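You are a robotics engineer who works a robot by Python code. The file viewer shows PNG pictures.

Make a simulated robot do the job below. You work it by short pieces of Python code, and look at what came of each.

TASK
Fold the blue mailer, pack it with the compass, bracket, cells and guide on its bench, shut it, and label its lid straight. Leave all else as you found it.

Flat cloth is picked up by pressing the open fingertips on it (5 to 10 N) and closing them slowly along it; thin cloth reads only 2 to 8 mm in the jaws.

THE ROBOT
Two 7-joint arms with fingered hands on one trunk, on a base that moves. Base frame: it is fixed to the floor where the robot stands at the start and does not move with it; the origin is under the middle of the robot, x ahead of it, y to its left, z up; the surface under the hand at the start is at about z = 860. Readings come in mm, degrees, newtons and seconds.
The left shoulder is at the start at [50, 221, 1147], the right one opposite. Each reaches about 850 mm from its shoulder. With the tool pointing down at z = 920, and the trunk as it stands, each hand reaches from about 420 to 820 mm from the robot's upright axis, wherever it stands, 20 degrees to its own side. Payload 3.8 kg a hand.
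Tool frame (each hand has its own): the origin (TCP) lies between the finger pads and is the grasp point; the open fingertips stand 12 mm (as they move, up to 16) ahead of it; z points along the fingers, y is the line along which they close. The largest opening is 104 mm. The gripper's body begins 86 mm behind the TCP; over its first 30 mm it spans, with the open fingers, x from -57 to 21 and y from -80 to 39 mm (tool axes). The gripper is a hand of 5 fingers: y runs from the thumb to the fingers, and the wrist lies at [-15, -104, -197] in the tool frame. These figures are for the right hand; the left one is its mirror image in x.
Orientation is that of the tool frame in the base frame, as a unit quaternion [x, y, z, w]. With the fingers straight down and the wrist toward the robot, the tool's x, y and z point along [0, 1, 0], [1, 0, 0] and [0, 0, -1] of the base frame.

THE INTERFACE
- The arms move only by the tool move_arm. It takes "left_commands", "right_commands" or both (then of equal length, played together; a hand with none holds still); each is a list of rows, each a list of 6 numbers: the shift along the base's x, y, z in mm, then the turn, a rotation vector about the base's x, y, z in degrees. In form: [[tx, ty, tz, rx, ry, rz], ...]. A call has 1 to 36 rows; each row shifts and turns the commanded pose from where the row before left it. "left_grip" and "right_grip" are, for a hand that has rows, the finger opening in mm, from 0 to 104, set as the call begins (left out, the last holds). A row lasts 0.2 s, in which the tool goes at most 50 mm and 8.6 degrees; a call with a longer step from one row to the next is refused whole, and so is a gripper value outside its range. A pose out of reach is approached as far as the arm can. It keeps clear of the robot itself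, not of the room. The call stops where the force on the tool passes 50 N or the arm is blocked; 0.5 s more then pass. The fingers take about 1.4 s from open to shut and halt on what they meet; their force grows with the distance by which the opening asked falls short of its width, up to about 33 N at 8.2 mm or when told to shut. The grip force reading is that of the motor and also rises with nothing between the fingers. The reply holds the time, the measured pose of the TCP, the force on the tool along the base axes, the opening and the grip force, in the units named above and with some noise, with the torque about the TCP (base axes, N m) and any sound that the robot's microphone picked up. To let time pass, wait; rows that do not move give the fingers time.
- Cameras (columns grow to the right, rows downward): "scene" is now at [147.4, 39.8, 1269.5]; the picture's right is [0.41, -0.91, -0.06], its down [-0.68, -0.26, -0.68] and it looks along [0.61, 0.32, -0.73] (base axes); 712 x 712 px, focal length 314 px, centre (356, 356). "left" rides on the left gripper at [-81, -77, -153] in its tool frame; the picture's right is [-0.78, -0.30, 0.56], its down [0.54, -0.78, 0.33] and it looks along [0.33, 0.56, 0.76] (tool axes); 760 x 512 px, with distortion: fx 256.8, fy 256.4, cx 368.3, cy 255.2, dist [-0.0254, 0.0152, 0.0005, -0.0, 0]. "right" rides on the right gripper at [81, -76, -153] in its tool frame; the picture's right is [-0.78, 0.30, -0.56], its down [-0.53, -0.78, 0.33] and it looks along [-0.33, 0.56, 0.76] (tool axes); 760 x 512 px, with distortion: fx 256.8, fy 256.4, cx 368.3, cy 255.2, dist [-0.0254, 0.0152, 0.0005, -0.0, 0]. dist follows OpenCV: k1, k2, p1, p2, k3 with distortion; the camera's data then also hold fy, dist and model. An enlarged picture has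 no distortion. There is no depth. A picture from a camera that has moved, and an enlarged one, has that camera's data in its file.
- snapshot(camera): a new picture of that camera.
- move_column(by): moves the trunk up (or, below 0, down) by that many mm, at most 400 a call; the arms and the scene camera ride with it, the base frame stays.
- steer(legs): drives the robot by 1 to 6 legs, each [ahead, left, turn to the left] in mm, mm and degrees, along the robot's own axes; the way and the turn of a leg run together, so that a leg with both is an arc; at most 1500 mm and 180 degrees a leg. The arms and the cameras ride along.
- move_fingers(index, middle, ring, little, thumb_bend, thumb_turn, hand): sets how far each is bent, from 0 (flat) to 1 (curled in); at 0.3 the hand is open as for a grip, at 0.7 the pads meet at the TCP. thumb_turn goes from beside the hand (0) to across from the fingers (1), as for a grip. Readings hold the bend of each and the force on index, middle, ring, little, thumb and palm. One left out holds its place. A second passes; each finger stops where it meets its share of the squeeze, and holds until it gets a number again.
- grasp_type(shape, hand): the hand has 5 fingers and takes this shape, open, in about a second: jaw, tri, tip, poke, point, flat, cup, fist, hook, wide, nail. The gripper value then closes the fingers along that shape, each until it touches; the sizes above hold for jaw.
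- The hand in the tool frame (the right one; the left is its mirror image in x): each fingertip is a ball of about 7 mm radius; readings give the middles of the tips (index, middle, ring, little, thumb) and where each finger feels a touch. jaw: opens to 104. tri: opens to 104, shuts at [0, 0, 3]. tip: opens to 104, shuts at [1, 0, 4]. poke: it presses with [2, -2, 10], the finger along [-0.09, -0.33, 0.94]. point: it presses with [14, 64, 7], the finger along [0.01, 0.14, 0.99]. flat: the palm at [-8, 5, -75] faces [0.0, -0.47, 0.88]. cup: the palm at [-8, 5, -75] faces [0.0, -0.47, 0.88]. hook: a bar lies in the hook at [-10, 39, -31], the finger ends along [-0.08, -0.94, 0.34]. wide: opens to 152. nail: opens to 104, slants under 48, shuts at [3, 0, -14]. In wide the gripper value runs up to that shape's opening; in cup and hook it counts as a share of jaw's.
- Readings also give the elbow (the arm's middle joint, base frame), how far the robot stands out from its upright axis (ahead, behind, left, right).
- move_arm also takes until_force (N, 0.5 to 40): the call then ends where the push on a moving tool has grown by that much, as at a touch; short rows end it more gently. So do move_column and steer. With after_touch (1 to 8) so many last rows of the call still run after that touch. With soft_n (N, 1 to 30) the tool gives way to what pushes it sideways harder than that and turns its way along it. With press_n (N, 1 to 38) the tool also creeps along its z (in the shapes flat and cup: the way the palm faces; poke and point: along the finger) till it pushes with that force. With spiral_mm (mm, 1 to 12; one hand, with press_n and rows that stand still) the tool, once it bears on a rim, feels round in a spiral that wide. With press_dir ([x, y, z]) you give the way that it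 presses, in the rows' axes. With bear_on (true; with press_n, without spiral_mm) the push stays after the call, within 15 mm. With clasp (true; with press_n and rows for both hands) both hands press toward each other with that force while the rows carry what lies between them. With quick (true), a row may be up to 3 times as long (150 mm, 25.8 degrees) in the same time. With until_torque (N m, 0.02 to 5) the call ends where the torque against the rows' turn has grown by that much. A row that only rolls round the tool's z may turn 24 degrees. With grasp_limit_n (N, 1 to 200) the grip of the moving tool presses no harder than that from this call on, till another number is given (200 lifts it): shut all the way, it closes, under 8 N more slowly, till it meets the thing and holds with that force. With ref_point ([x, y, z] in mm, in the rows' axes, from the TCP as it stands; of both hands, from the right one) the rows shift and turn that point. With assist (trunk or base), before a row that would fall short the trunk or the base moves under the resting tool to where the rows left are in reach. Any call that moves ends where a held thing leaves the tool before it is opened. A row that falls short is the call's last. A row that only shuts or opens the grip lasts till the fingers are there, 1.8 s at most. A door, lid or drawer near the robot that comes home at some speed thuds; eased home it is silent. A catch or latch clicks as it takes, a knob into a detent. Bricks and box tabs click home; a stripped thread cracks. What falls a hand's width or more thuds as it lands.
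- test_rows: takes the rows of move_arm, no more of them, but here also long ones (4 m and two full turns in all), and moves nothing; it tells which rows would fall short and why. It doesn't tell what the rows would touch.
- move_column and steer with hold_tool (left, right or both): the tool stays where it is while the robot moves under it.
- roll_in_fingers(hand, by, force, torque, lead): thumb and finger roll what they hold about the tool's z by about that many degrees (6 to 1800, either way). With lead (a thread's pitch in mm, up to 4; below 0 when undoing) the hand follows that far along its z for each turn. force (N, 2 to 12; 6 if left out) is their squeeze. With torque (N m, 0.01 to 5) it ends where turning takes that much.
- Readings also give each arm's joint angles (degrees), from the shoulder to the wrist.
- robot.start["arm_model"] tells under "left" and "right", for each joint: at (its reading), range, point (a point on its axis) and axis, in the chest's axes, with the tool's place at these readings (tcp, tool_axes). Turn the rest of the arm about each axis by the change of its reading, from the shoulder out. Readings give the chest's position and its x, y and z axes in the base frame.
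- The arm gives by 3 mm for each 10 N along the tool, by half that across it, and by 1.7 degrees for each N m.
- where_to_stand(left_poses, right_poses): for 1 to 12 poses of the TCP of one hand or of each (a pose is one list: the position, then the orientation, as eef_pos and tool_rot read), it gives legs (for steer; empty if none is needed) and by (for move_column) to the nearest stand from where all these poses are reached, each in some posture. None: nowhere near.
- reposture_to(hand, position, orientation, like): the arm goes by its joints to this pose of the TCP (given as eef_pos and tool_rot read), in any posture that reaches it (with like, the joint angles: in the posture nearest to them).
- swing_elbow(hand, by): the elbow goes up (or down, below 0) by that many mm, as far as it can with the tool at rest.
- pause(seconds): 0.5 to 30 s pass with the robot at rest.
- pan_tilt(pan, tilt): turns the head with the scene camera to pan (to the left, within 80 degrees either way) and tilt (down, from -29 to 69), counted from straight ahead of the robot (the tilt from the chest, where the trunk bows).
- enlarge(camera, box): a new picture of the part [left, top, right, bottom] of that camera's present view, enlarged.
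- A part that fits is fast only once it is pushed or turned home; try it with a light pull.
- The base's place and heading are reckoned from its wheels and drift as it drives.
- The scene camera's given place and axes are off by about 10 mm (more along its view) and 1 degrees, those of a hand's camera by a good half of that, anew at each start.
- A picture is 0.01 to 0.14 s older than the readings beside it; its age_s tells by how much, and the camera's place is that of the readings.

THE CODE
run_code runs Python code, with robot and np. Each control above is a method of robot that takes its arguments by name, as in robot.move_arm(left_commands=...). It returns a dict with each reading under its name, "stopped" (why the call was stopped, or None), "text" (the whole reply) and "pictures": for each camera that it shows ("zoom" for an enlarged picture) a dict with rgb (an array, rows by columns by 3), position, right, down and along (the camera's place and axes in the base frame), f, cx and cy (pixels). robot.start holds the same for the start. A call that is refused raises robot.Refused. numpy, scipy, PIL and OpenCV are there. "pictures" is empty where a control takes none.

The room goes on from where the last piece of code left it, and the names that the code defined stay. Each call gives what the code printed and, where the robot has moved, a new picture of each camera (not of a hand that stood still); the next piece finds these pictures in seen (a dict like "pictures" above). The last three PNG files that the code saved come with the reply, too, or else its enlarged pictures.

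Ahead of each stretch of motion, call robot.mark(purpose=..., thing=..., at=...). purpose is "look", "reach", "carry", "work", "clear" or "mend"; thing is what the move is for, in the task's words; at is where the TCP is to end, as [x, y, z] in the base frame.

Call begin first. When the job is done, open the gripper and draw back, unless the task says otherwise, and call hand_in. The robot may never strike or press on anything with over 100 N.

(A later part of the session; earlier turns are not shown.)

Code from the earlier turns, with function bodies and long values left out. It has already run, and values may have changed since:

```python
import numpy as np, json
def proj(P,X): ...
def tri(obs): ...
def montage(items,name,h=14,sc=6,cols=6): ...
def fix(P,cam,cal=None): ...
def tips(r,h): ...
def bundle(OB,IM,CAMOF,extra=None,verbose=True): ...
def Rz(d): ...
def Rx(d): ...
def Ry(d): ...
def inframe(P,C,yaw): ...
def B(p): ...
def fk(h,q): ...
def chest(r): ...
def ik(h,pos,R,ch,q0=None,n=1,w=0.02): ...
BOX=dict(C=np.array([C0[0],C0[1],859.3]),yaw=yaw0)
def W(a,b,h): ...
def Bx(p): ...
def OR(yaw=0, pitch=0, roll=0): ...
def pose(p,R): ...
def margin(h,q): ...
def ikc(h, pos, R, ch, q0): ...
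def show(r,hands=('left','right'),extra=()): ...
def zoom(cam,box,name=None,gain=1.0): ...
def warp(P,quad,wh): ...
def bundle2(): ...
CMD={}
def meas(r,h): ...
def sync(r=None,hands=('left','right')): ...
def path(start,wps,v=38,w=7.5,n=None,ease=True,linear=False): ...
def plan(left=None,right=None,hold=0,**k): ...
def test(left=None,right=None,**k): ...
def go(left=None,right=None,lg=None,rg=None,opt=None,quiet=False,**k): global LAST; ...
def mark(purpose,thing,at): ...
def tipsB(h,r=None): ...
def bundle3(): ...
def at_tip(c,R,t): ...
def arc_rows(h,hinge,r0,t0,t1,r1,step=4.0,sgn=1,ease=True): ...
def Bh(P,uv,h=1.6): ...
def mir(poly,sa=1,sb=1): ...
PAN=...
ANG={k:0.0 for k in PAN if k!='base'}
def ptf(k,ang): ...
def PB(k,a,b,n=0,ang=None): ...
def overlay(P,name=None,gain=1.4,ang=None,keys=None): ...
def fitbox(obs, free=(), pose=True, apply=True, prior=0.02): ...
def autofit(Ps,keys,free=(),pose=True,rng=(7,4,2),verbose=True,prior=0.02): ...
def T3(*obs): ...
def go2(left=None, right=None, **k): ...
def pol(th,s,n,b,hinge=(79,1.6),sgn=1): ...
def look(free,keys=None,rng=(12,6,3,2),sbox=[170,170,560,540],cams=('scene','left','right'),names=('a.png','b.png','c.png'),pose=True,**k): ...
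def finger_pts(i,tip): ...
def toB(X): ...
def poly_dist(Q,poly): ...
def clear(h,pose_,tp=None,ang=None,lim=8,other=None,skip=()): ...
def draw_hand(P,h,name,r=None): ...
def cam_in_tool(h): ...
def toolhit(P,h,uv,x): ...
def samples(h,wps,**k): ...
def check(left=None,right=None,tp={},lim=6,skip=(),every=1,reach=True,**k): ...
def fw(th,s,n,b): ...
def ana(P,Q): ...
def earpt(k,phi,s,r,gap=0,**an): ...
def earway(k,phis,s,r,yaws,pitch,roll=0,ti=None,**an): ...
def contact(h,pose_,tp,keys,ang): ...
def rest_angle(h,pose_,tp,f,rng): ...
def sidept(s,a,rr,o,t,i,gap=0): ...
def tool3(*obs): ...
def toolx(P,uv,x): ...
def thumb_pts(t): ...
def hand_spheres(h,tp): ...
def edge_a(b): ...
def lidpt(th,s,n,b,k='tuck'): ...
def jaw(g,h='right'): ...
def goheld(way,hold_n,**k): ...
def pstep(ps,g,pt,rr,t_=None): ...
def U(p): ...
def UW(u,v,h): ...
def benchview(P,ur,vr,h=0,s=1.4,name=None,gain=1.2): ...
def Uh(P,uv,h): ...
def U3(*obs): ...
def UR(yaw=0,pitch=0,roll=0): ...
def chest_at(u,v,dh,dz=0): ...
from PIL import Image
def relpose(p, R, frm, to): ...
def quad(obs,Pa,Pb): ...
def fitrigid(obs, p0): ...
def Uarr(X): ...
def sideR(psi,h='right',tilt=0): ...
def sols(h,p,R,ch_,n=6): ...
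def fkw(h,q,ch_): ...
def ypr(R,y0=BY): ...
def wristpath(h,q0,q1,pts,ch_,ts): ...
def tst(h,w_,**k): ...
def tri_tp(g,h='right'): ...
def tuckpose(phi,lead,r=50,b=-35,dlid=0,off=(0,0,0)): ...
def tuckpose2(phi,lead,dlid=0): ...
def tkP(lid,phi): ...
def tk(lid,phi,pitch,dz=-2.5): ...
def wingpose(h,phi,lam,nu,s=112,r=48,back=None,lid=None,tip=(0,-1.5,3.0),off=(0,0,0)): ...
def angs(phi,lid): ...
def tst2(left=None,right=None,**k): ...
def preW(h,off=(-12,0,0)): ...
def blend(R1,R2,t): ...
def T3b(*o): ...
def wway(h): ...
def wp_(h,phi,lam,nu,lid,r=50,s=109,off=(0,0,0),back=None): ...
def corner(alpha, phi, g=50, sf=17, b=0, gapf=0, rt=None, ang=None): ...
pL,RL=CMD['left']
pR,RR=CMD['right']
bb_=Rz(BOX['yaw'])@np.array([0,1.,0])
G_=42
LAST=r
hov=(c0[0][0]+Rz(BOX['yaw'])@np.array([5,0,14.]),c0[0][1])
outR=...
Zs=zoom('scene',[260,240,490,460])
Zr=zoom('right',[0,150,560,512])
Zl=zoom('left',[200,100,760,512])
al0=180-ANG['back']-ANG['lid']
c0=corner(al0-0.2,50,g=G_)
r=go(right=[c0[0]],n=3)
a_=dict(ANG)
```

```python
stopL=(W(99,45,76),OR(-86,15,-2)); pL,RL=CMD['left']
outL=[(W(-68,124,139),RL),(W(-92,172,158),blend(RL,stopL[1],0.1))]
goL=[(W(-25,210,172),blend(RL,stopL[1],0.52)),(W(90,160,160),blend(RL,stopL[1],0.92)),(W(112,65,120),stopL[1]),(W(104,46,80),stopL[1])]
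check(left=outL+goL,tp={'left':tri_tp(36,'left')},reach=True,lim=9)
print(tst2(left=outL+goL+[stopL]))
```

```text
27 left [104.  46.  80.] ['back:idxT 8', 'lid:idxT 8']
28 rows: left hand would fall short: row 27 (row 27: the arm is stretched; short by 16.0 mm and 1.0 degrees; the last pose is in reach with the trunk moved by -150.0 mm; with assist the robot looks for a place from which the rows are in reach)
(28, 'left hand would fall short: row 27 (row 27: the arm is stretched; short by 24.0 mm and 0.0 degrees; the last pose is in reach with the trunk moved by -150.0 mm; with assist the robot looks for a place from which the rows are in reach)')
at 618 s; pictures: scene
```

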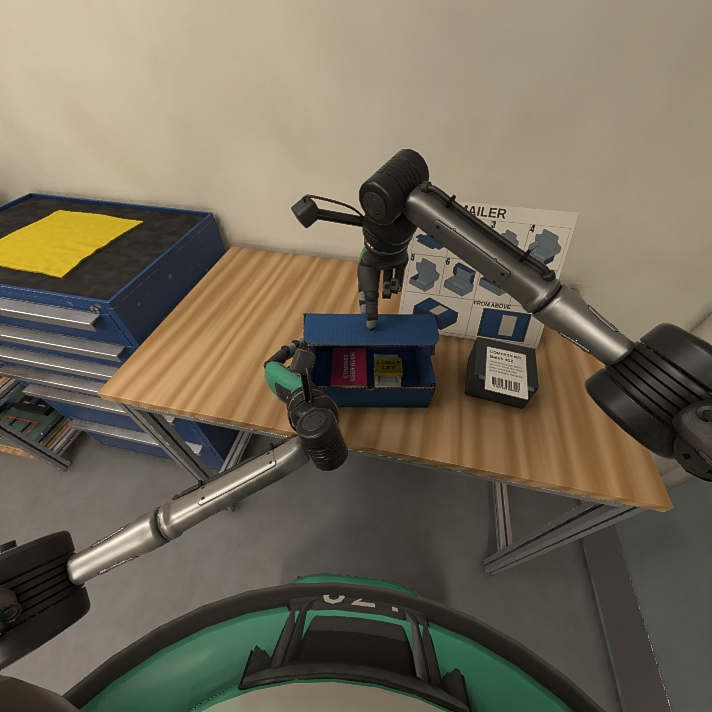

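```python
for nm,(b0,yw,pt,rl) in {'A':(60,-82,12,0),'B':(55,-84,14,0),'C':(60,-78,8,0)}.items():
    stopL=(W(99,b0,77),OR(yw,pt,rl))
    outL=[(W(-68,124,139),RL),(W(-92,172,158),blend(RL,stopL[1],0.1))]
    goL=[(W(-25,210,172),blend(RL,stopL[1],0.52)),(W(75,170,160),blend(RL,stopL[1],0.9)),(W(101,b0+25,118),stopL[1]),(W(101,b0+4,90),stopL[1]),stopL]
    print(nm,tst2(left=outL+goL),clear('left',stopL,tri_tp(4,'left'),lim=9),ikc('left',*stopL,chest(LAST),np.array([64,27,-74,52,-55,45,106.])))
    check(left=outL+goL[:-1],tp={'left':tri_tp(20,'left')},reach=False,lim=7)
```

```text
A (27, 'OK') ['back:idxT 3', 'back:thD 4', 'lid:idx2 4', 'lid:thD 4'] (0.0, array([ 69.,  19., -74.,  37., -60.,  59., 102.]), 35)
0 left [-55. 121. 135.] ['wL:thT 7']
B (27, 'OK') ['back:idxT 2', 'back:thD 5', 'lid:idx2 3', 'lid:thD 5'] (0.0, array([ 69.,  16., -73.,  31., -58.,  62.,  96.]), 29)
0 left [-55. 121. 135.] ['wL:thT 7']
C (27, 'OK') ['back:thD 2', 'back:idxT 4', 'lid:thD 3', 'lid:idx2 5'] (0.0, array([ 70.,  21., -76.,  43., -66.,  55., 112.]), 41)
0 left [-55. 121. 135.] ['wL:thT 7']
at 618 s; pictures: scene
```

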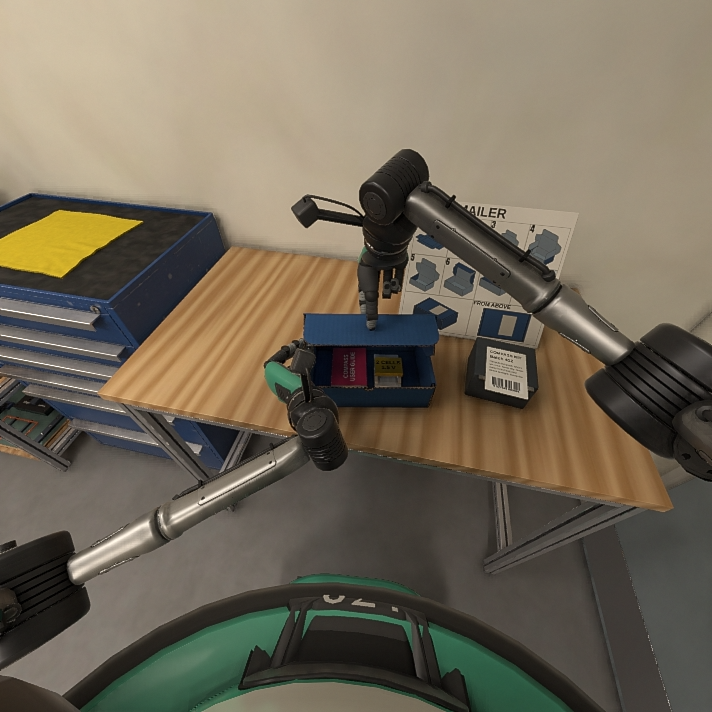

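```python
stopL=(W(99.5,58,77),OR(-82,12,0)); b0=58
outL=[(W(-68,124,139),RL),(W(-92,172,158),blend(RL,stopL[1],0.1))]
goL=[(W(-25,210,172),blend(RL,stopL[1],0.52)),(W(75,170,160),blend(RL,stopL[1],0.9)),(W(102,b0+25,118),stopL[1]),(W(102,b0+4,90),stopL[1]),stopL]
mark('clear','blue mailer',outL[-1][0])
r=robot.move_arm(left_commands=[[0]*6],left_grip=34,grasp_limit_n=200); LAST=r; show(r)
r=go(left=outL[:1],n=2,ease=False,quiet=True); show(r)
if not r['stopped'] and max(r['right_finger forces'])>0.3:
    mark('reach','blue mailer',stopL[0])
    r=go(left=outL[1:]+goL,lg=8)
    Zs=zoom('scene',[240,240,490,460]); Zr=zoom('right',[0,50,560,512]); Zl=zoom('left',[200,100,760,512])
    autofit([Zs,Zl,Zr],['base','front','lid','tuck','oL','oR'],free=['lid','tuck'],rng=(5,3,2),prior=0.2)
    for P_,n_ in zip((Zs,Zl,Zr),('a.png','b.png','c.png')): overlay(P_,n_,gain=1.8,keys=['front','back','lid','wL','wR','tuck','tL','tR'])
```

```text
t 620.0 stopped None 
left box [-31.7 119.4 130. ] ypr [ 76.8 -10.1 -75.1] F [0.3 0.5 0.3] gap 34.0 ff [0.0, 0.0, 0.0, 0.1, 0.1, 0.0] q [14, 26, -54, 113, 134, 89, -10]
right box [-23.1   0.1 199.8] ypr [ -0.1 -17.4  -0.2] F [ 1.4 -1.2  1.4] gap 38.6 ff [0.1, 2.1, 0.0, 0.1, 0.5, 0.1] q [68, 14, -60, 86, 47, -98, 51]
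  | left joints allow a turn about the tool's z of: [190.0, -60.0]
t 620.9 stopped None 
left box [-67.1 123.6 136.6] ypr [ 76.8 -10.1 -75.1] F [-1.   0.1 -0.5] gap 34.0 ff [0.0, 0.1, 0.1, 0.0, 0.0, 0.0] q [9, 28, -55, 120, 131, 93, -10]
right box [-23.4   0.7 199.1] ypr [ -0.1 -17.5  -0.2] F [0.4 1.1 0.9] gap 42.8 ff [0.1, 0.3, 0.0, 0.0, 0.9, 0.0] q [67, 14, -60, 86, 47, -98, 51]
  | left joints allow a turn about the tool's z of: [190.0, -60.0]
t 626.6 stopped None 
left box [99.7 59.  77.3] ypr [-82.1  12.1  -0.2] F [0.2 1.1 0.4] gap 9.7 ff [0.0, 0.1, 0.1, 0.0, 0.1, 0.1] q [78, 19, -101, 36, -32, 54, 95]
right box [-23.    0.6 199.3] ypr [ -0.1 -17.5  -0.2] F [0.6 1.2 1.2] gap 42.5 ff [0.0, 0.6, 0.1, 0.1, 0.2, 0.0] q [67, 14, -60, 86, 47, -98, 51]
  | left joints allow a turn about the tool's z of: [0.0, -50.0]
shift [0.7 2.4] dyaw -0.35 {'lid': 40.7, 'tuck': 47.6} n [208, 75, 66] med 0.99
at 627 s; pictures: scene, left, a.png, b.png, c.png
```

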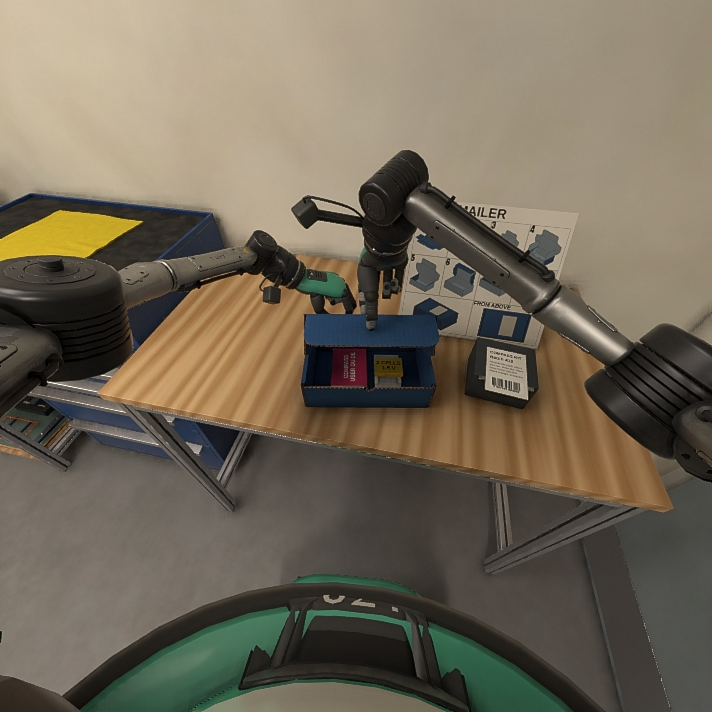

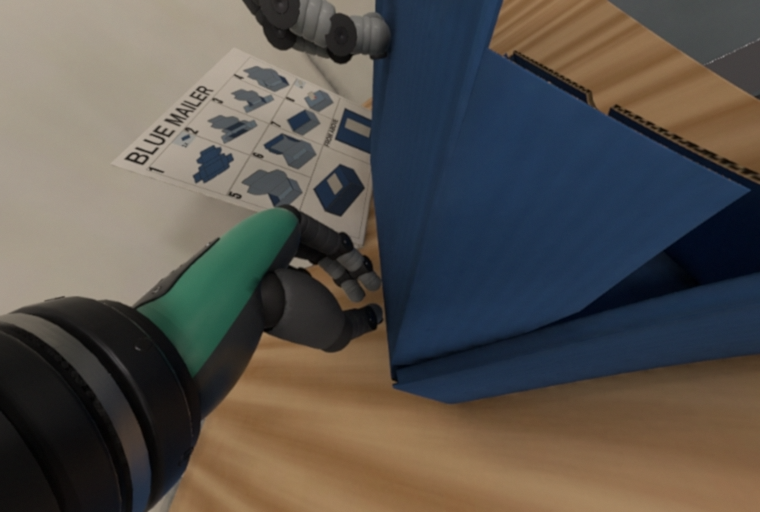

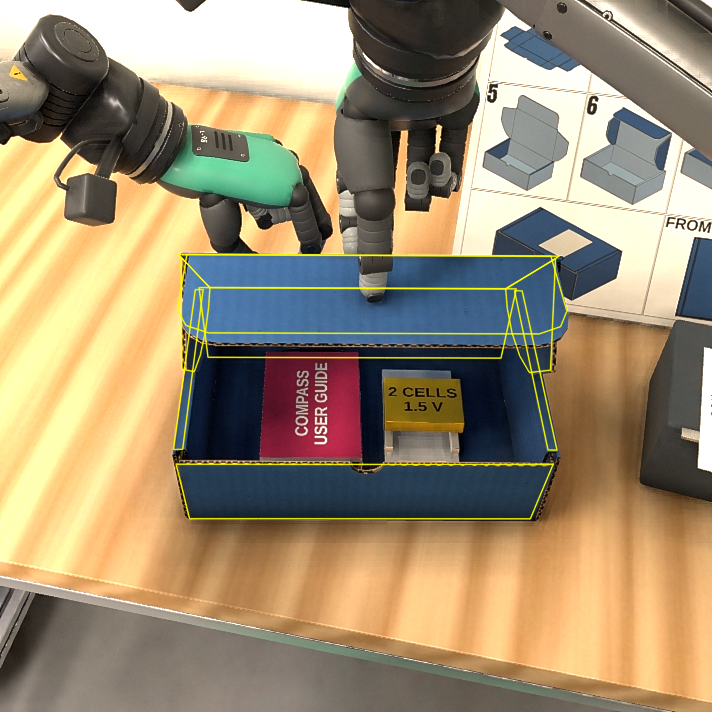

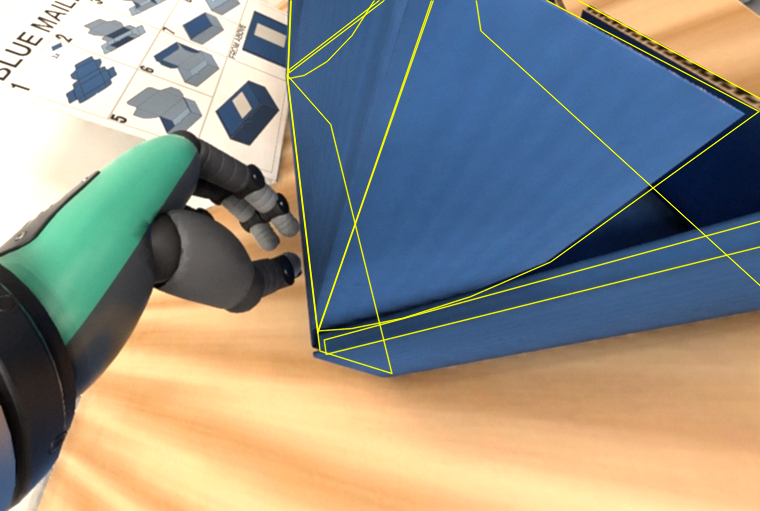

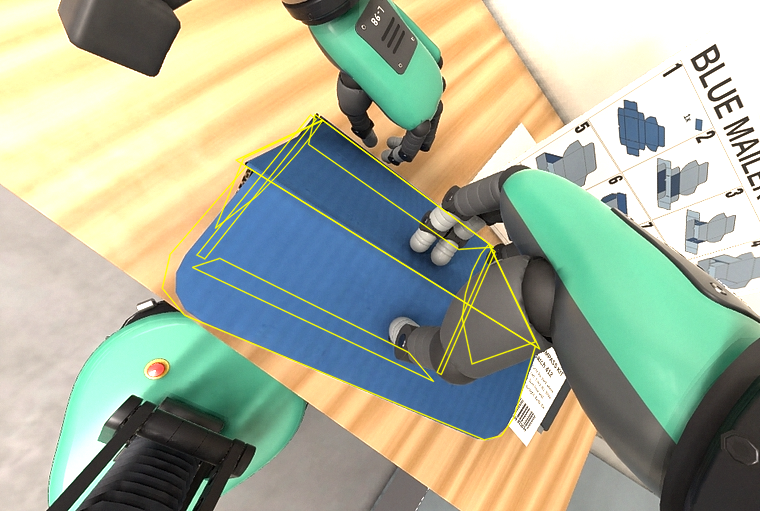

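```python
BOX['C']=W(0,-1.5,0); BOX['yaw']+=0.2
cw=[corner(a_,p_,g=G_)[0] for a_,p_ in ((45.5,63),(39.5,79),(34,92),(30,97))]
check(right=cw,tp={'right':tri_tp(G_)},reach=True,lim=8,skip=('lid','tuck'),n=10)
mark('work','blue mailer',W(-62,0,92))
r=go2(right=cw,n=10); print(r['right_fingertips'],r['right_moment'])
ANG.update(lid=180-30-ANG['back'],tuck=97)
Zs=zoom('scene',[270,290,470,440]); Zr=zoom('right',[0,50,560,512]); Zl=zoom('left',[380,0,760,300])
for P_,n_ in zip((Zs,Zl,Zr),('a.png','b.png','c.png')): overlay(P_,n_,gain=1.8,keys=['front','lid','tuck'])
```

```text
10 rows: every row is in reach
t 629.0 stopped None 
left box [98.2 59.5 78. ] ypr [-81.9  12.1  -0. ] F [ 1.6 -0.4  0.9] gap 8.3 ff [2.3, 0.1, 0.0, 0.1, 0.0, 0.0] q [78, 19, -101, 36, -32, 54, 95]
right box [-57.9  -0.1 138.6] ypr [ 0.3 38.3 -0.3] F [-3.5  0.1  2.8] gap 42.4 ff [0.0, 0.0, 0.0, 0.0, 4.0, 0.0] q [47, 32, -84, 118, -26, -78, 86]
  | right joints allow a turn about the tool's z of: [90.0, -110.0]
[[8.7, 28.0, 3.8], [-8.5, 27.7, 3.2], [-25.5, -7.1, -55.0], [-36.0, -9.4, -62.3], [0.3, -29.3, 2.9]] [0.01, 0.14, -0.01]
at 629 s; pictures: scene, right, a.png, b.png, c.png
```

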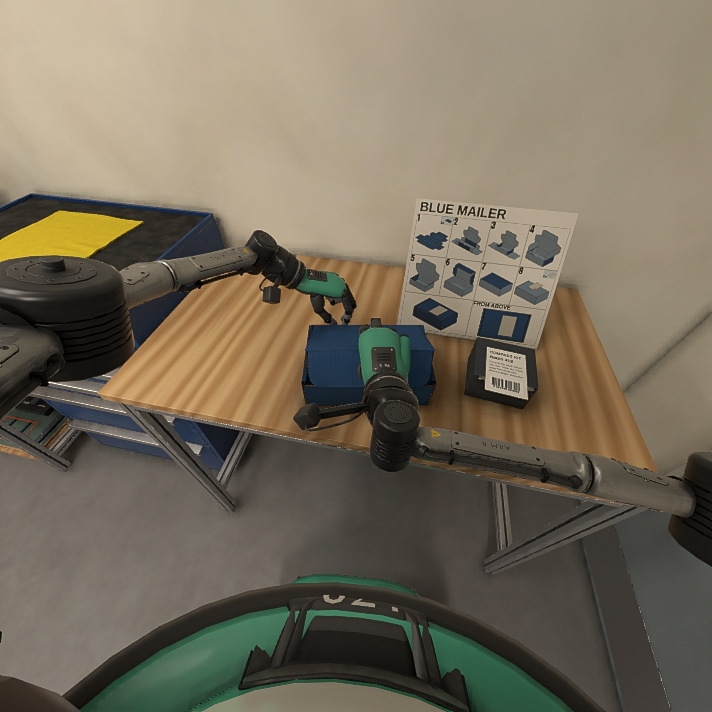

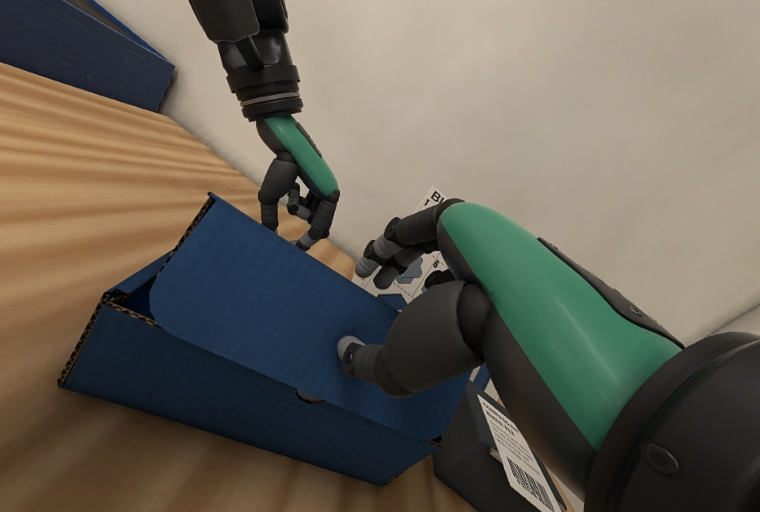

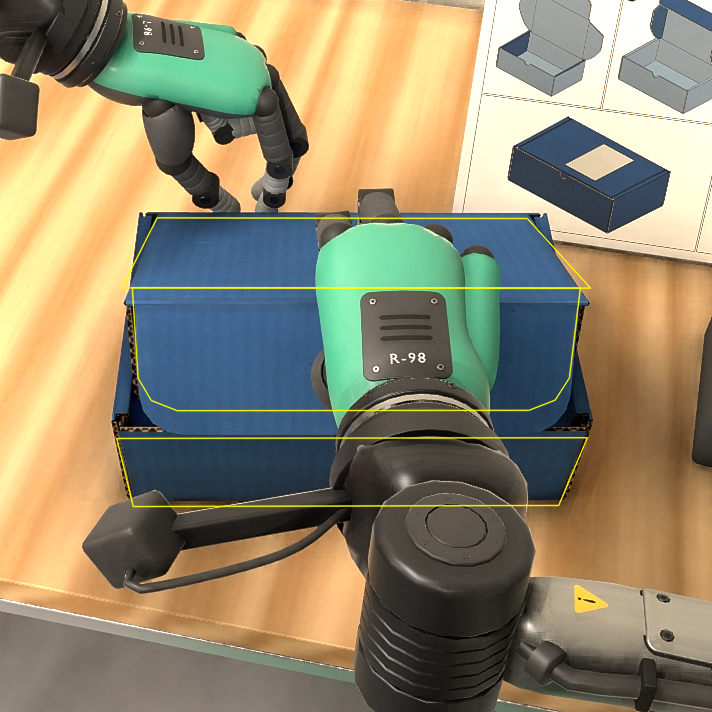

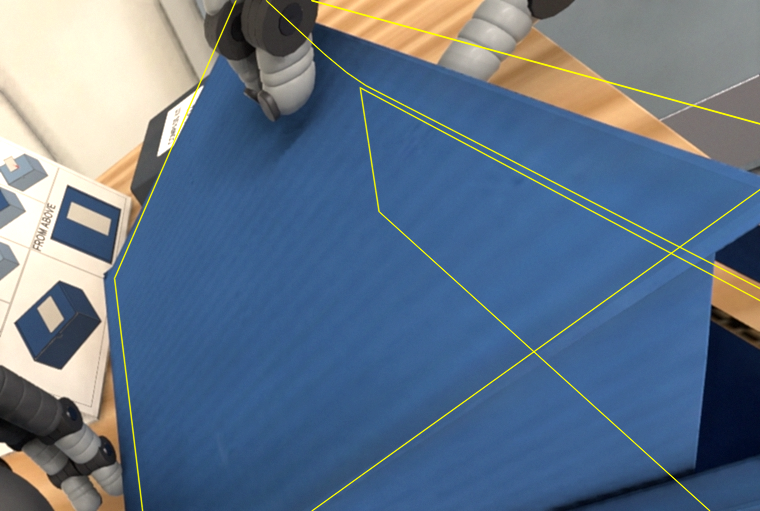

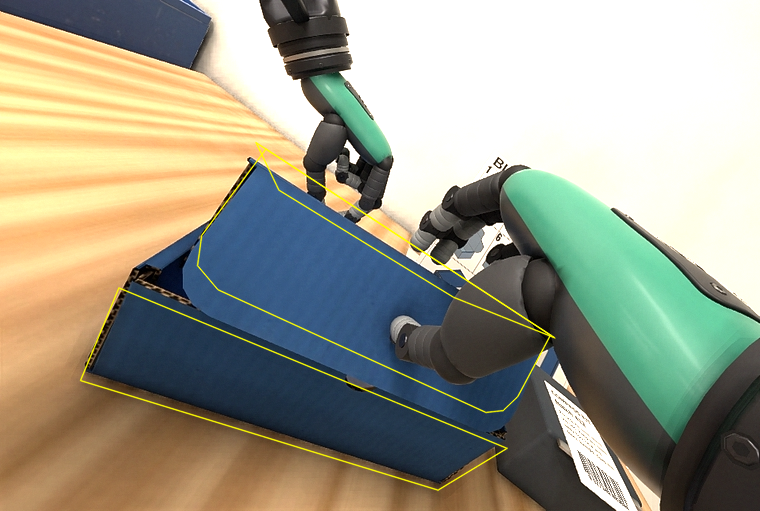

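```python
Zr=zoom('right',[40,170,300,420],'b.png',2.6); Zr2=zoom('right',[260,320,500,500],'c.png',2.8); Zs=zoom('scene',[290,315,450,420],'a.png',2.0)
```

```text
at 629 s; pictures: b.png, c.png, a.png
```

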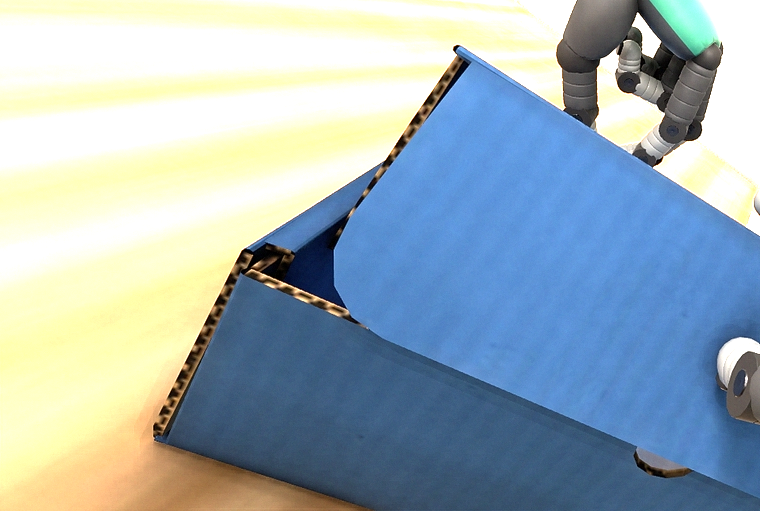

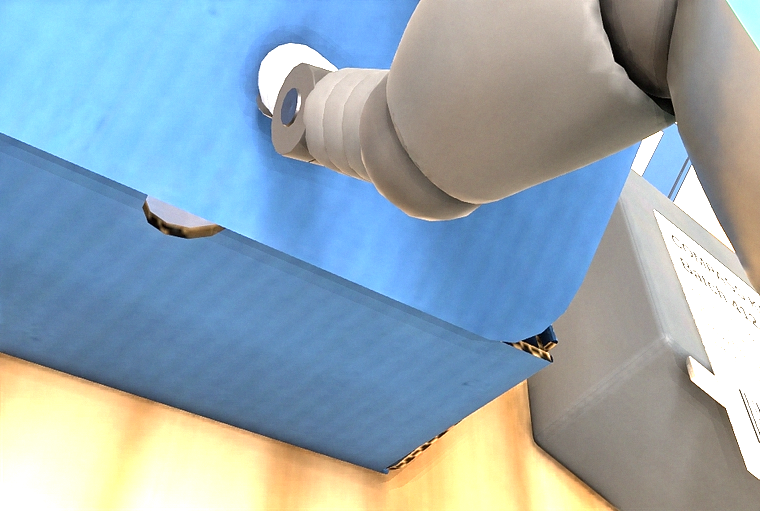

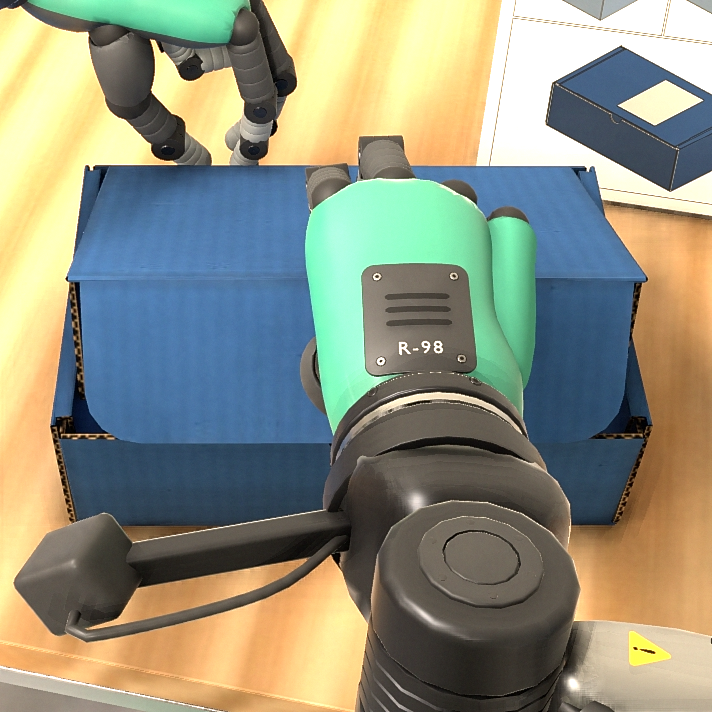

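```python
print('lid FL',T3b((Zs,(67,279)),(Zr,(457,47))),'wall TL',T3b((Zs,(60,439)),(Zr,(243,274))),'wall BL',T3b((Zs,(75,525)),(Zr,(163,441))))
print('wall TR',T3b((Zs,(641,440)),(Zr2,(553,362))),'BR',T3b((Zs,(611,524)),(Zr2,(387,471))),'tuck tip R',T3b((Zs,(566,443)),(Zr2,(492,341))))
print('scene only: bottom',Bh(Zs,(75,525),0).round(1),Bh(Zs,(611,524),0).round(1),'top',Bh(Zs,(60,439),78.5).round(1),Bh(Zs,(641,440),78.5).round(1),'hinge',Bh(Zs,(103,167),81).round(1),Bh(Zs,(573,167),81).round(1))
for al in (24,25,26,27):
    hh=80+153*np.sin(np.radians(al))+1.5; print(al,Bh(Zs,(67,279),hh).round(1),Bh(Zs,(647,280),hh).round(1))
print(tipsB('right').round(1)[[0,1,4]],tipsB('left').round(1)[[0,1,4]])
```

```text
lid FL (array([-55.2, 113.8, 148.4]), array([0.5, 0.5])) wall TL (array([-82.4, 121.5,  80. ]), array([0.6, 0.6])) wall BL (array([-60.4, 128.3, -20.4]), array([0.1, 0.1]))
wall TR (array([ -82.6, -121.5,   79.6]), array([0.8, 0.8])) BR (array([ -75.4, -123.9,    3.8]), array([0.7, 0.7])) tuck tip R (array([-89.6, -87.8,  86.4]), array([0.4, 0.4]))
scene only: bottom [-73.6 124.9   0. ] [ -73.8 -124.9    0. ] top [-81.9 122.2  78.5] [ -82.8 -121.8   78.5] hinge [ 82.6 117.2  81. ] [  83.2 -116.6   81. ]
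24 [-51.  115.1 143.7] [ -51.4 -116.8  143.7]
25 [-53.3 114.6 146.2] [ -53.7 -115.9  146.2]
26 [-55.5 114.2 148.6] [ -55.9 -115.   148.6]
27 [-57.7 113.7 151. ] [ -58.1 -114.1  151. ]
[[-33.5   8.7 152.9]
 [-34.1  -8.5 153.3]
 [-79.1   0.1 118.2]] [[ 91.3  47.6  76.2]
 [109.2  49.   76.6]
 [ 96.5  70.4  72.6]]
at 629 s; pictures: none, as the robot has not moved
```

```python
S=robot.snapshot(camera='scene')['pictures']['scene']; S['cam']='scene'
Rr=robot.snapshot(camera='right')['pictures']['right']; Rr['cam']='right'
Image.fromarray(np.clip(S['rgb']*1.2,0,255).astype(np.uint8)).save('s.png')
Image.fromarray(np.clip(Rr['rgb']*1.2,0,255).astype(np.uint8)).save('r.png')
uv=proj(fix(S,'scene'),np.array([W(-85,-125,78),W(-85,125,78),W(-55,125,150),W(-55,-125,150),W(-80,-125,0),W(-80,125,0)]))
print(uv)
x0,y0=uv.min(0)-30; x1,y1=uv.max(0)+30
Z=zoom('scene',[x0,y0,x1,y1],'z.png',1.2)
show(LAST); print(tipsB('right'))
```

```text
[[435.92 387.5 ]
 [301.79 387.69]
 [298.76 349.43]
 [441.12 349.5 ]
 [427.85 407.83]
 [306.49 408.13]]
t 629.0 stopped None 
left box [98.2 59.5 78. ] ypr [-81.9  12.1  -0. ] F [ 1.6 -0.4  0.9] gap 8.3 ff [2.3, 0.1, 0.0, 0.1, 0.0, 0.0] q [78, 19, -101, 36, -32, 54, 95]
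right box [-57.9  -0.1 138.6] ypr [ 0.3 38.3 -0.3] F [-3.5  0.1  2.8] gap 42.4 ff [0.0, 0.0, 0.0, 0.0, 4.0, 0.0] q [47, 32, -84, 118, -26, -78, 86]
  | right joints allow a turn about the tool's z of: [90.0, -110.0]
[[ -33.54    8.66  152.94]
 [ -34.13   -8.54  153.29]
 [ -97.48  -25.54  177.46]
 [-103.8   -36.04  181.8 ]
 [ -79.06    0.06  118.16]]
at 629 s; pictures: s.png, r.png, z.png
```

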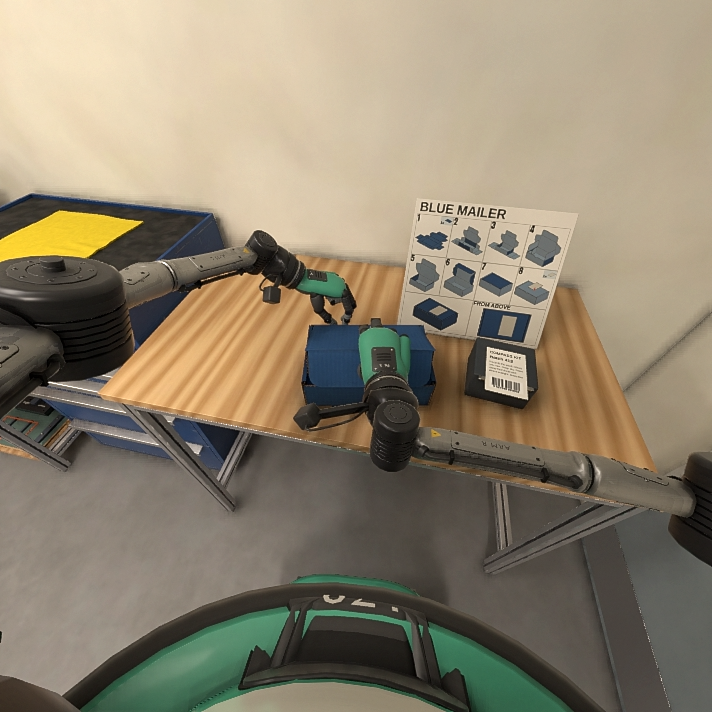

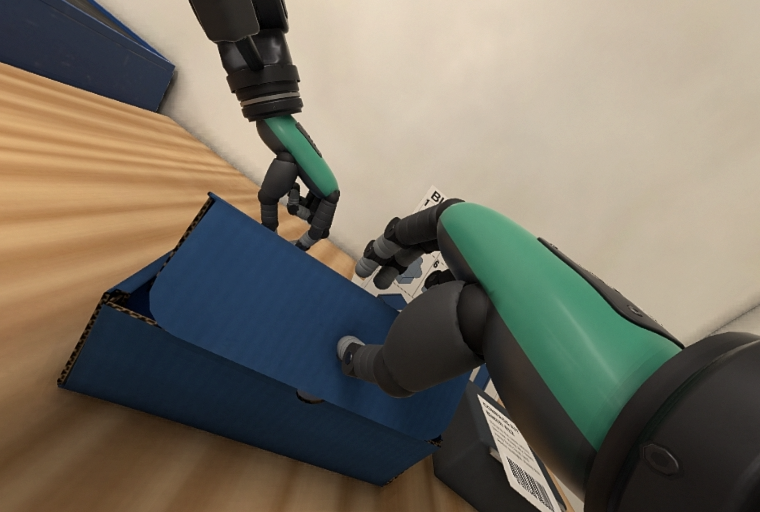

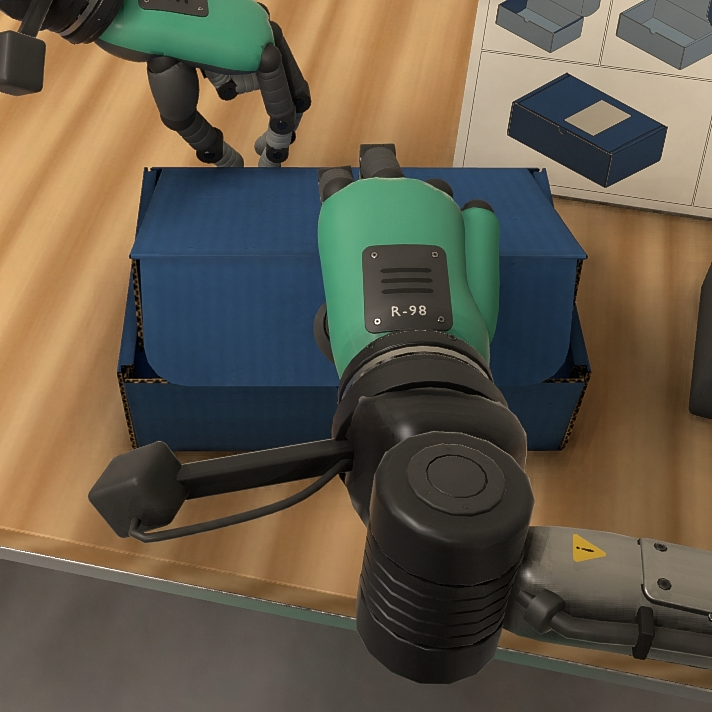

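```python
Zr=zoom('right',[70,230,270,430],'zr.png',1.6)
Zs=zoom('scene',[290,335,360,405],'zs.png',1.6)
Zr2=zoom('right',[260,320,460,500],'zr2.png',1.6)
print(Bx(Rr['position']),Bx(S['position']))
print(PAN['tuck'],PAN['lid'],PAN['wL'])
```

```text
[-212.71   80.99  210.4 ] [-424.13   37.72  548.6 ]
('lid', ('a', 310, 1), [(310, -110), (360, -110), (373, -104), (379, -91), (379, 91), (373, 104), (360, 110), (310, 110)]) ('back', ('a', 157, 1), [(157, -115), (310, -115), (310, 115), (157, 115)]) ('lid', ('b', 114.5, 1), [(158, 114.5), (161, 130), (174, 150), (197, 169), (224.2, 182), (281, 182.5), (303.5, 115)])
at 629 s; pictures: zr.png, zs.png, zr2.png
```

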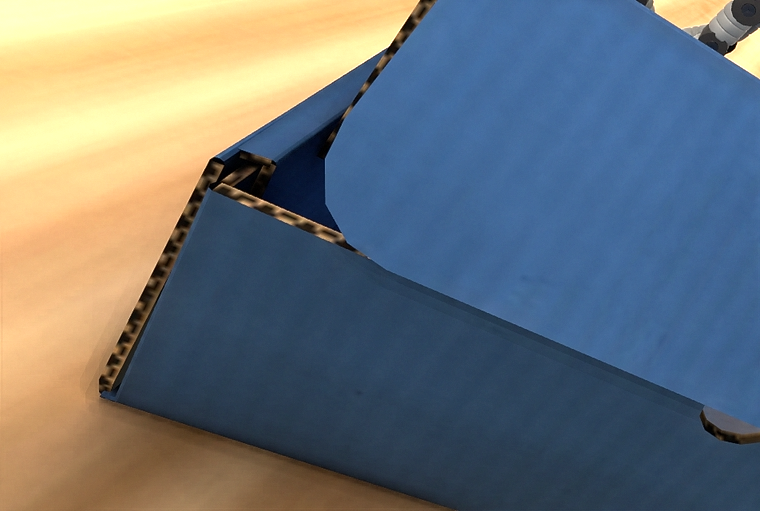

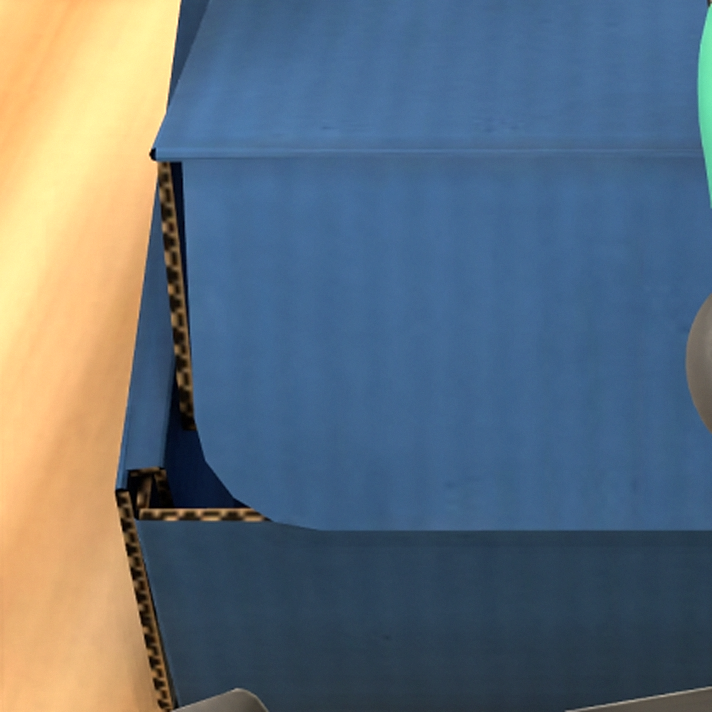

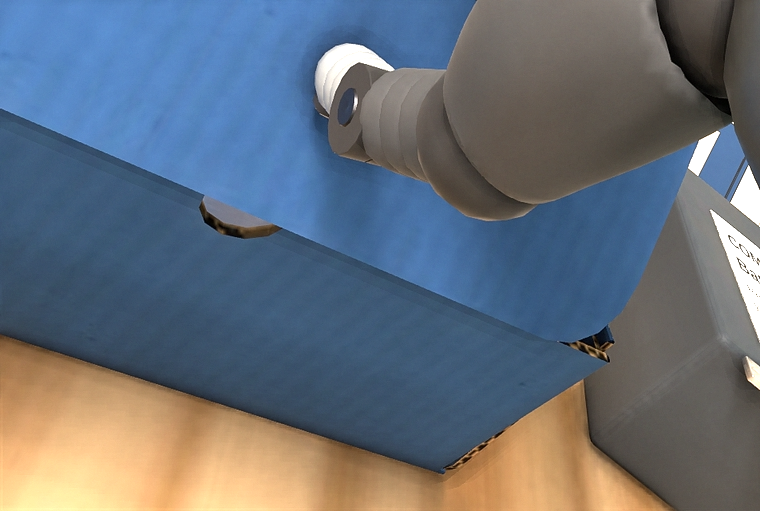

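```python
for n,a,b in [('v1',(326,205),(205,461)),('v2',(345,242),(233,498)),('v3',(386,269),(273,522)),('wall outer top',(214,190),(141,521)),('wall inner top',(219,183),(141,509)),('wing corner',(319,155),(181,429))]:
    print(n,T3b((Zr,a),(Zs,b)))
def geo(th,H=np.array([83,81.]),Ll=154,Lt=72,rb=7.5,r=None):
    # thumb ball centre th (a,h), sticking at distance r from the crease -> alpha, phi, tip
    from scipy.optimize import brentq
    def f(al):
        c=H+Ll*np.array([-np.cos(al),np.sin(al)]); return np.linalg.norm(th-c)-np.hypot(r,rb)
    al=brentq(f,np.radians(5),np.radians(50)) if f(np.radians(5))*f(np.radians(50))<0 else brentq(f,np.arctan2(th[1]-H[1],H[0]-th[0]),np.radians(60))
    c=H+Ll*np.array([-np.cos(al),np.sin(al)]); v=th-c; d=np.arctan2(-v[1],-v[0])+np.arctan2(rb,r)
    tip=c+Lt*np.array([-np.cos(d),-np.sin(d)])
    return round(np.degrees(al),1),round(np.degrees(al+d),1),np.round(c,1),np.round(tip,1)
for th in [(-79.06,118.16),(-77,124),(-74,124),(-71,123),(-70,120),(-70,116),(-70,110),(-71,105),(-72,100),(-74,95)]:
    print(th,geo(np.array(th),r=37.6))
```

```text
v1 (array([-45.2, 114.1,  49.3]), array([1.8, 1.8]))
v2 (array([-60.7, 104.7,  57.5]), array([3.6, 3.6]))
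v3 (array([-99.6,  89.9, 100.1]), array([4.5, 4.5]))
wall outer top (array([-83.7, 120.5,  81.5]), array([0.5, 0.5]))
wall inner top (array([-80.9, 121.1,  80.9]), array([0.2, 0.2]))
wing corner (array([-57.8, 116.1,  75.2]), array([0.6, 0.6]))
(-79.06, 118.16) (np.float64(25.9), np.float64(89.3), array([-55.5, 148.4]), array([-87.8,  84.1]))
(-77, 124) (np.float64(28.2), np.float64(90.2), array([-52.8, 153.7]), array([-86.5,  90.1]))
(-74, 124) (np.float64(28.9), np.float64(94.9), array([-51.9, 155.3]), array([-81.1,  89.5]))
(-71, 123) (np.float64(29.1), np.float64(99.9), array([-51.5, 156. ]), array([-75.3,  88.1]))
(-70, 120) (np.float64(28.4), np.float64(102.5), array([-52.5, 154.1]), array([-72.2,  84.9]))
(-70, 116) (np.float64(27.0), np.float64(104.0), array([-54.2, 150.9]), array([-70.5,  80.8]))
(-70, 110) (np.float64(24.9), np.float64(105.8), array([-56.6, 145.9]), array([-68. ,  74.8]))
(-71, 105) (np.float64(23.1), np.float64(105.6), array([-58.7, 141.3]), array([-68. ,  69.9]))
(-72, 100) (np.float64(21.2), np.float64(105.2), array([-60.6, 136.6]), array([-68.1,  65. ]))
(-74, 95) (np.float64(19.2), np.float64(102.9), array([-62.5, 131.6]), array([-70.3,  60. ]))
at 629 s; pictures: none, as the robot has not moved
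```

```python
pR,RR=meas(LAST,'right'); c0=Bx(pR); print(c0,Bx(CMD['right'][0]))
R_=CMD['right'][1]
cc=Bx(CMD['right'][0])
way=[(W(*(cc+[1.5,0,6])),R_),(W(*(cc+[4,0,7.5])),R_),(W(*(cc+[8.5,0,6])),R_)]
mark('mend','blue mailer',way[-1][0])
r=go2(right=way,n=7,hold=1)
print(tipsB('right'))
Zr=zoom('right',[70,230,270,430],'zr.png',1.6)
Zs=zoom('scene',[290,335,360,405],'zs.png',1.6)
```

```text
[-57.86  -0.13 138.6 ] [-57.62  -0.   140.05]
t 630.8 stopped None 
left box [98.  59.5 77.9] ypr [-81.9  12.1  -0. ] F [2.5 1.1 0.1] gap 9.1 ff [3.1, 0.0, 0.0, 0.1, 0.1, 0.0] q [78, 19, -101, 36, -32, 54, 95]
right box [-51.2   0.  143.2] ypr [ 0.4 38.5 -0.3] F [-5.1 -1.3  2.2] gap 42.3 ff [0.0, 0.1, 0.0, 0.1, 5.1, 0.1] q [48, 32, -84, 117, -26, -77, 86]
  | right joints allow a turn about the tool's z of: [90.0, -100.0]
[[-26.9    8.87 157.61]
 [-27.46  -8.33 157.97]
 [-90.87 -25.4  181.95]
 [-97.18 -35.9  186.27]
 [-72.29   0.2  122.7 ]]
at 631 s; pictures: scene, right, zr.png, zs.png
```

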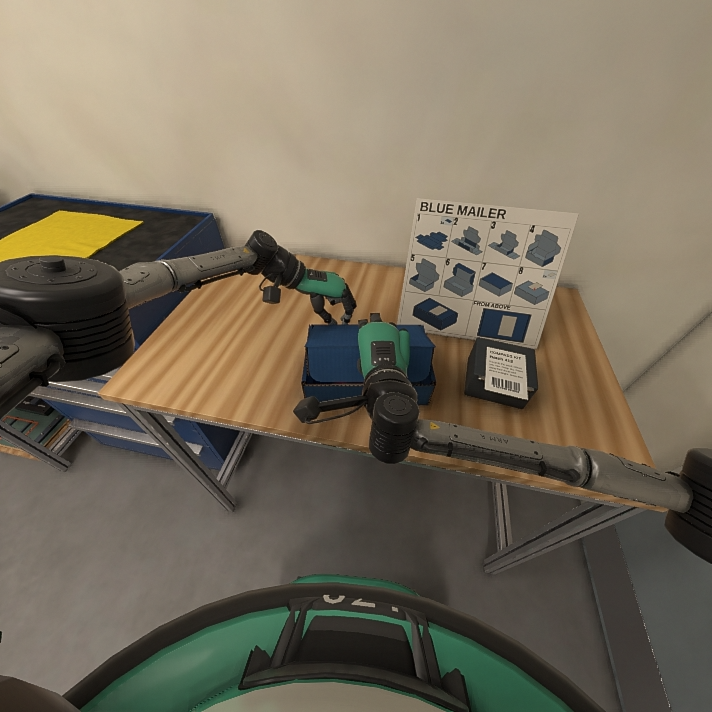

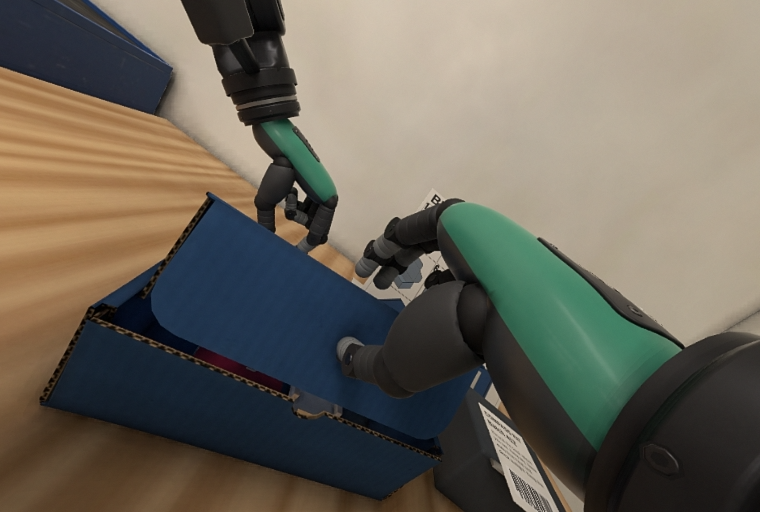

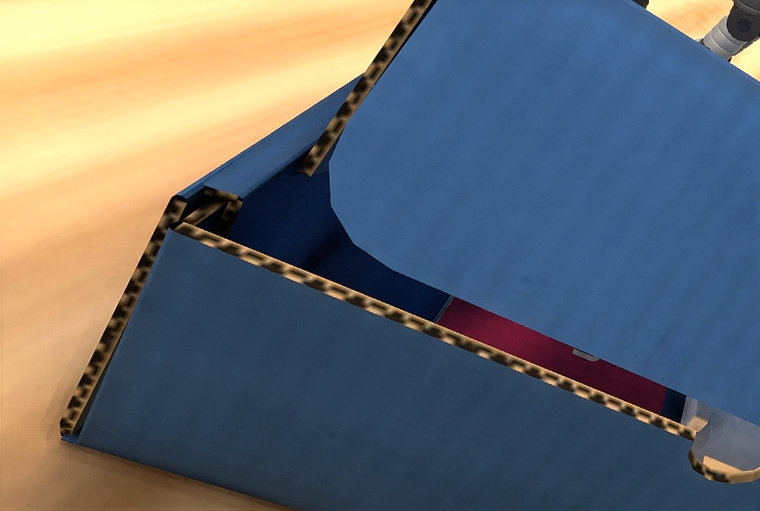

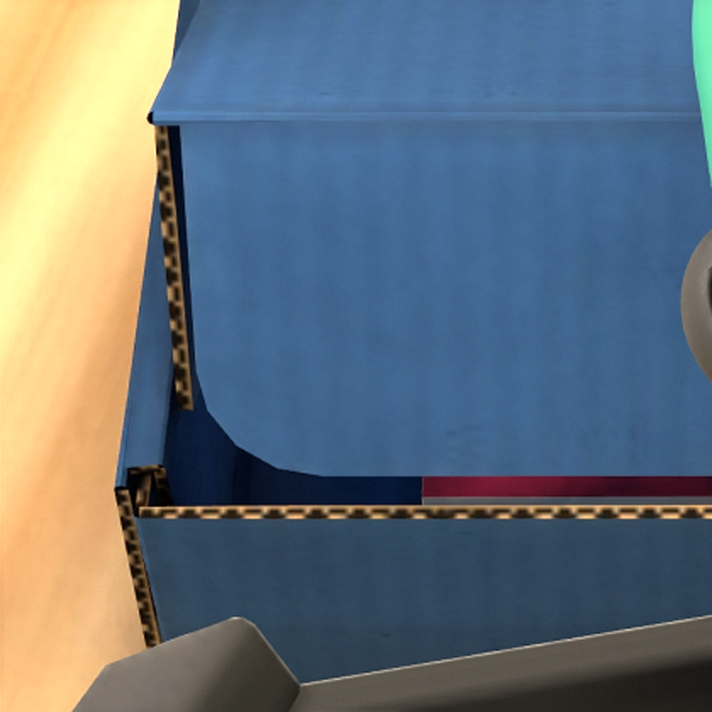

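```python
cc=Bx(CMD['right'][0]); R_=CMD['right'][1]
way=[(W(*(cc+[1.0,0,-5])),R_),(W(*(cc+[0.5,0,-10])),R_),(W(*(cc+[-0.8,0,-14.5])),R_)]
mark('work','blue mailer',way[-1][0])
r=go2(right=way,n=6,hold=1)
print(tipsB('right')); th=tipsB('right')[4][[0,2]]; print(geo(th,r=37.6))
Zr=zoom('right',[50,200,270,420],'zr.png',1.6)
Zs=zoom('scene',[290,310,450,420],'zs.png',1.6)
```

```text
t 632.6 stopped None 
left box [98.1 59.4 77.8] ypr [-81.9  12.1  -0. ] F [3.  0.8 0.6] gap 9.6 ff [2.8, 0.1, 0.1, 0.0, 0.1, 0.0] q [78, 19, -101, 36, -32, 54, 95]
right box [-51.2   0.9 130. ] ypr [ 0.4 38.6 -0.3] F [-3.6 -1.9  2.9] gap 41.3 ff [0.1, 0.0, 0.0, 0.0, 4.3, 0.0] q [48, 31, -85, 115, -27, -76, 88]
  | right joints allow a turn about the tool's z of: [100.0, -110.0]
[[-27.02   9.78 144.48]
 [-27.58  -7.42 144.83]
 [-91.05 -24.5  168.64]
 [-97.38 -35.   172.95]
 [-72.66   1.9  109.55]]
(np.float64(24.4), np.float64(102.0), array([-57.2, 144.6]), array([-72.8,  74.3]))
at 633 s; pictures: scene, right, zr.png, zs.png
```

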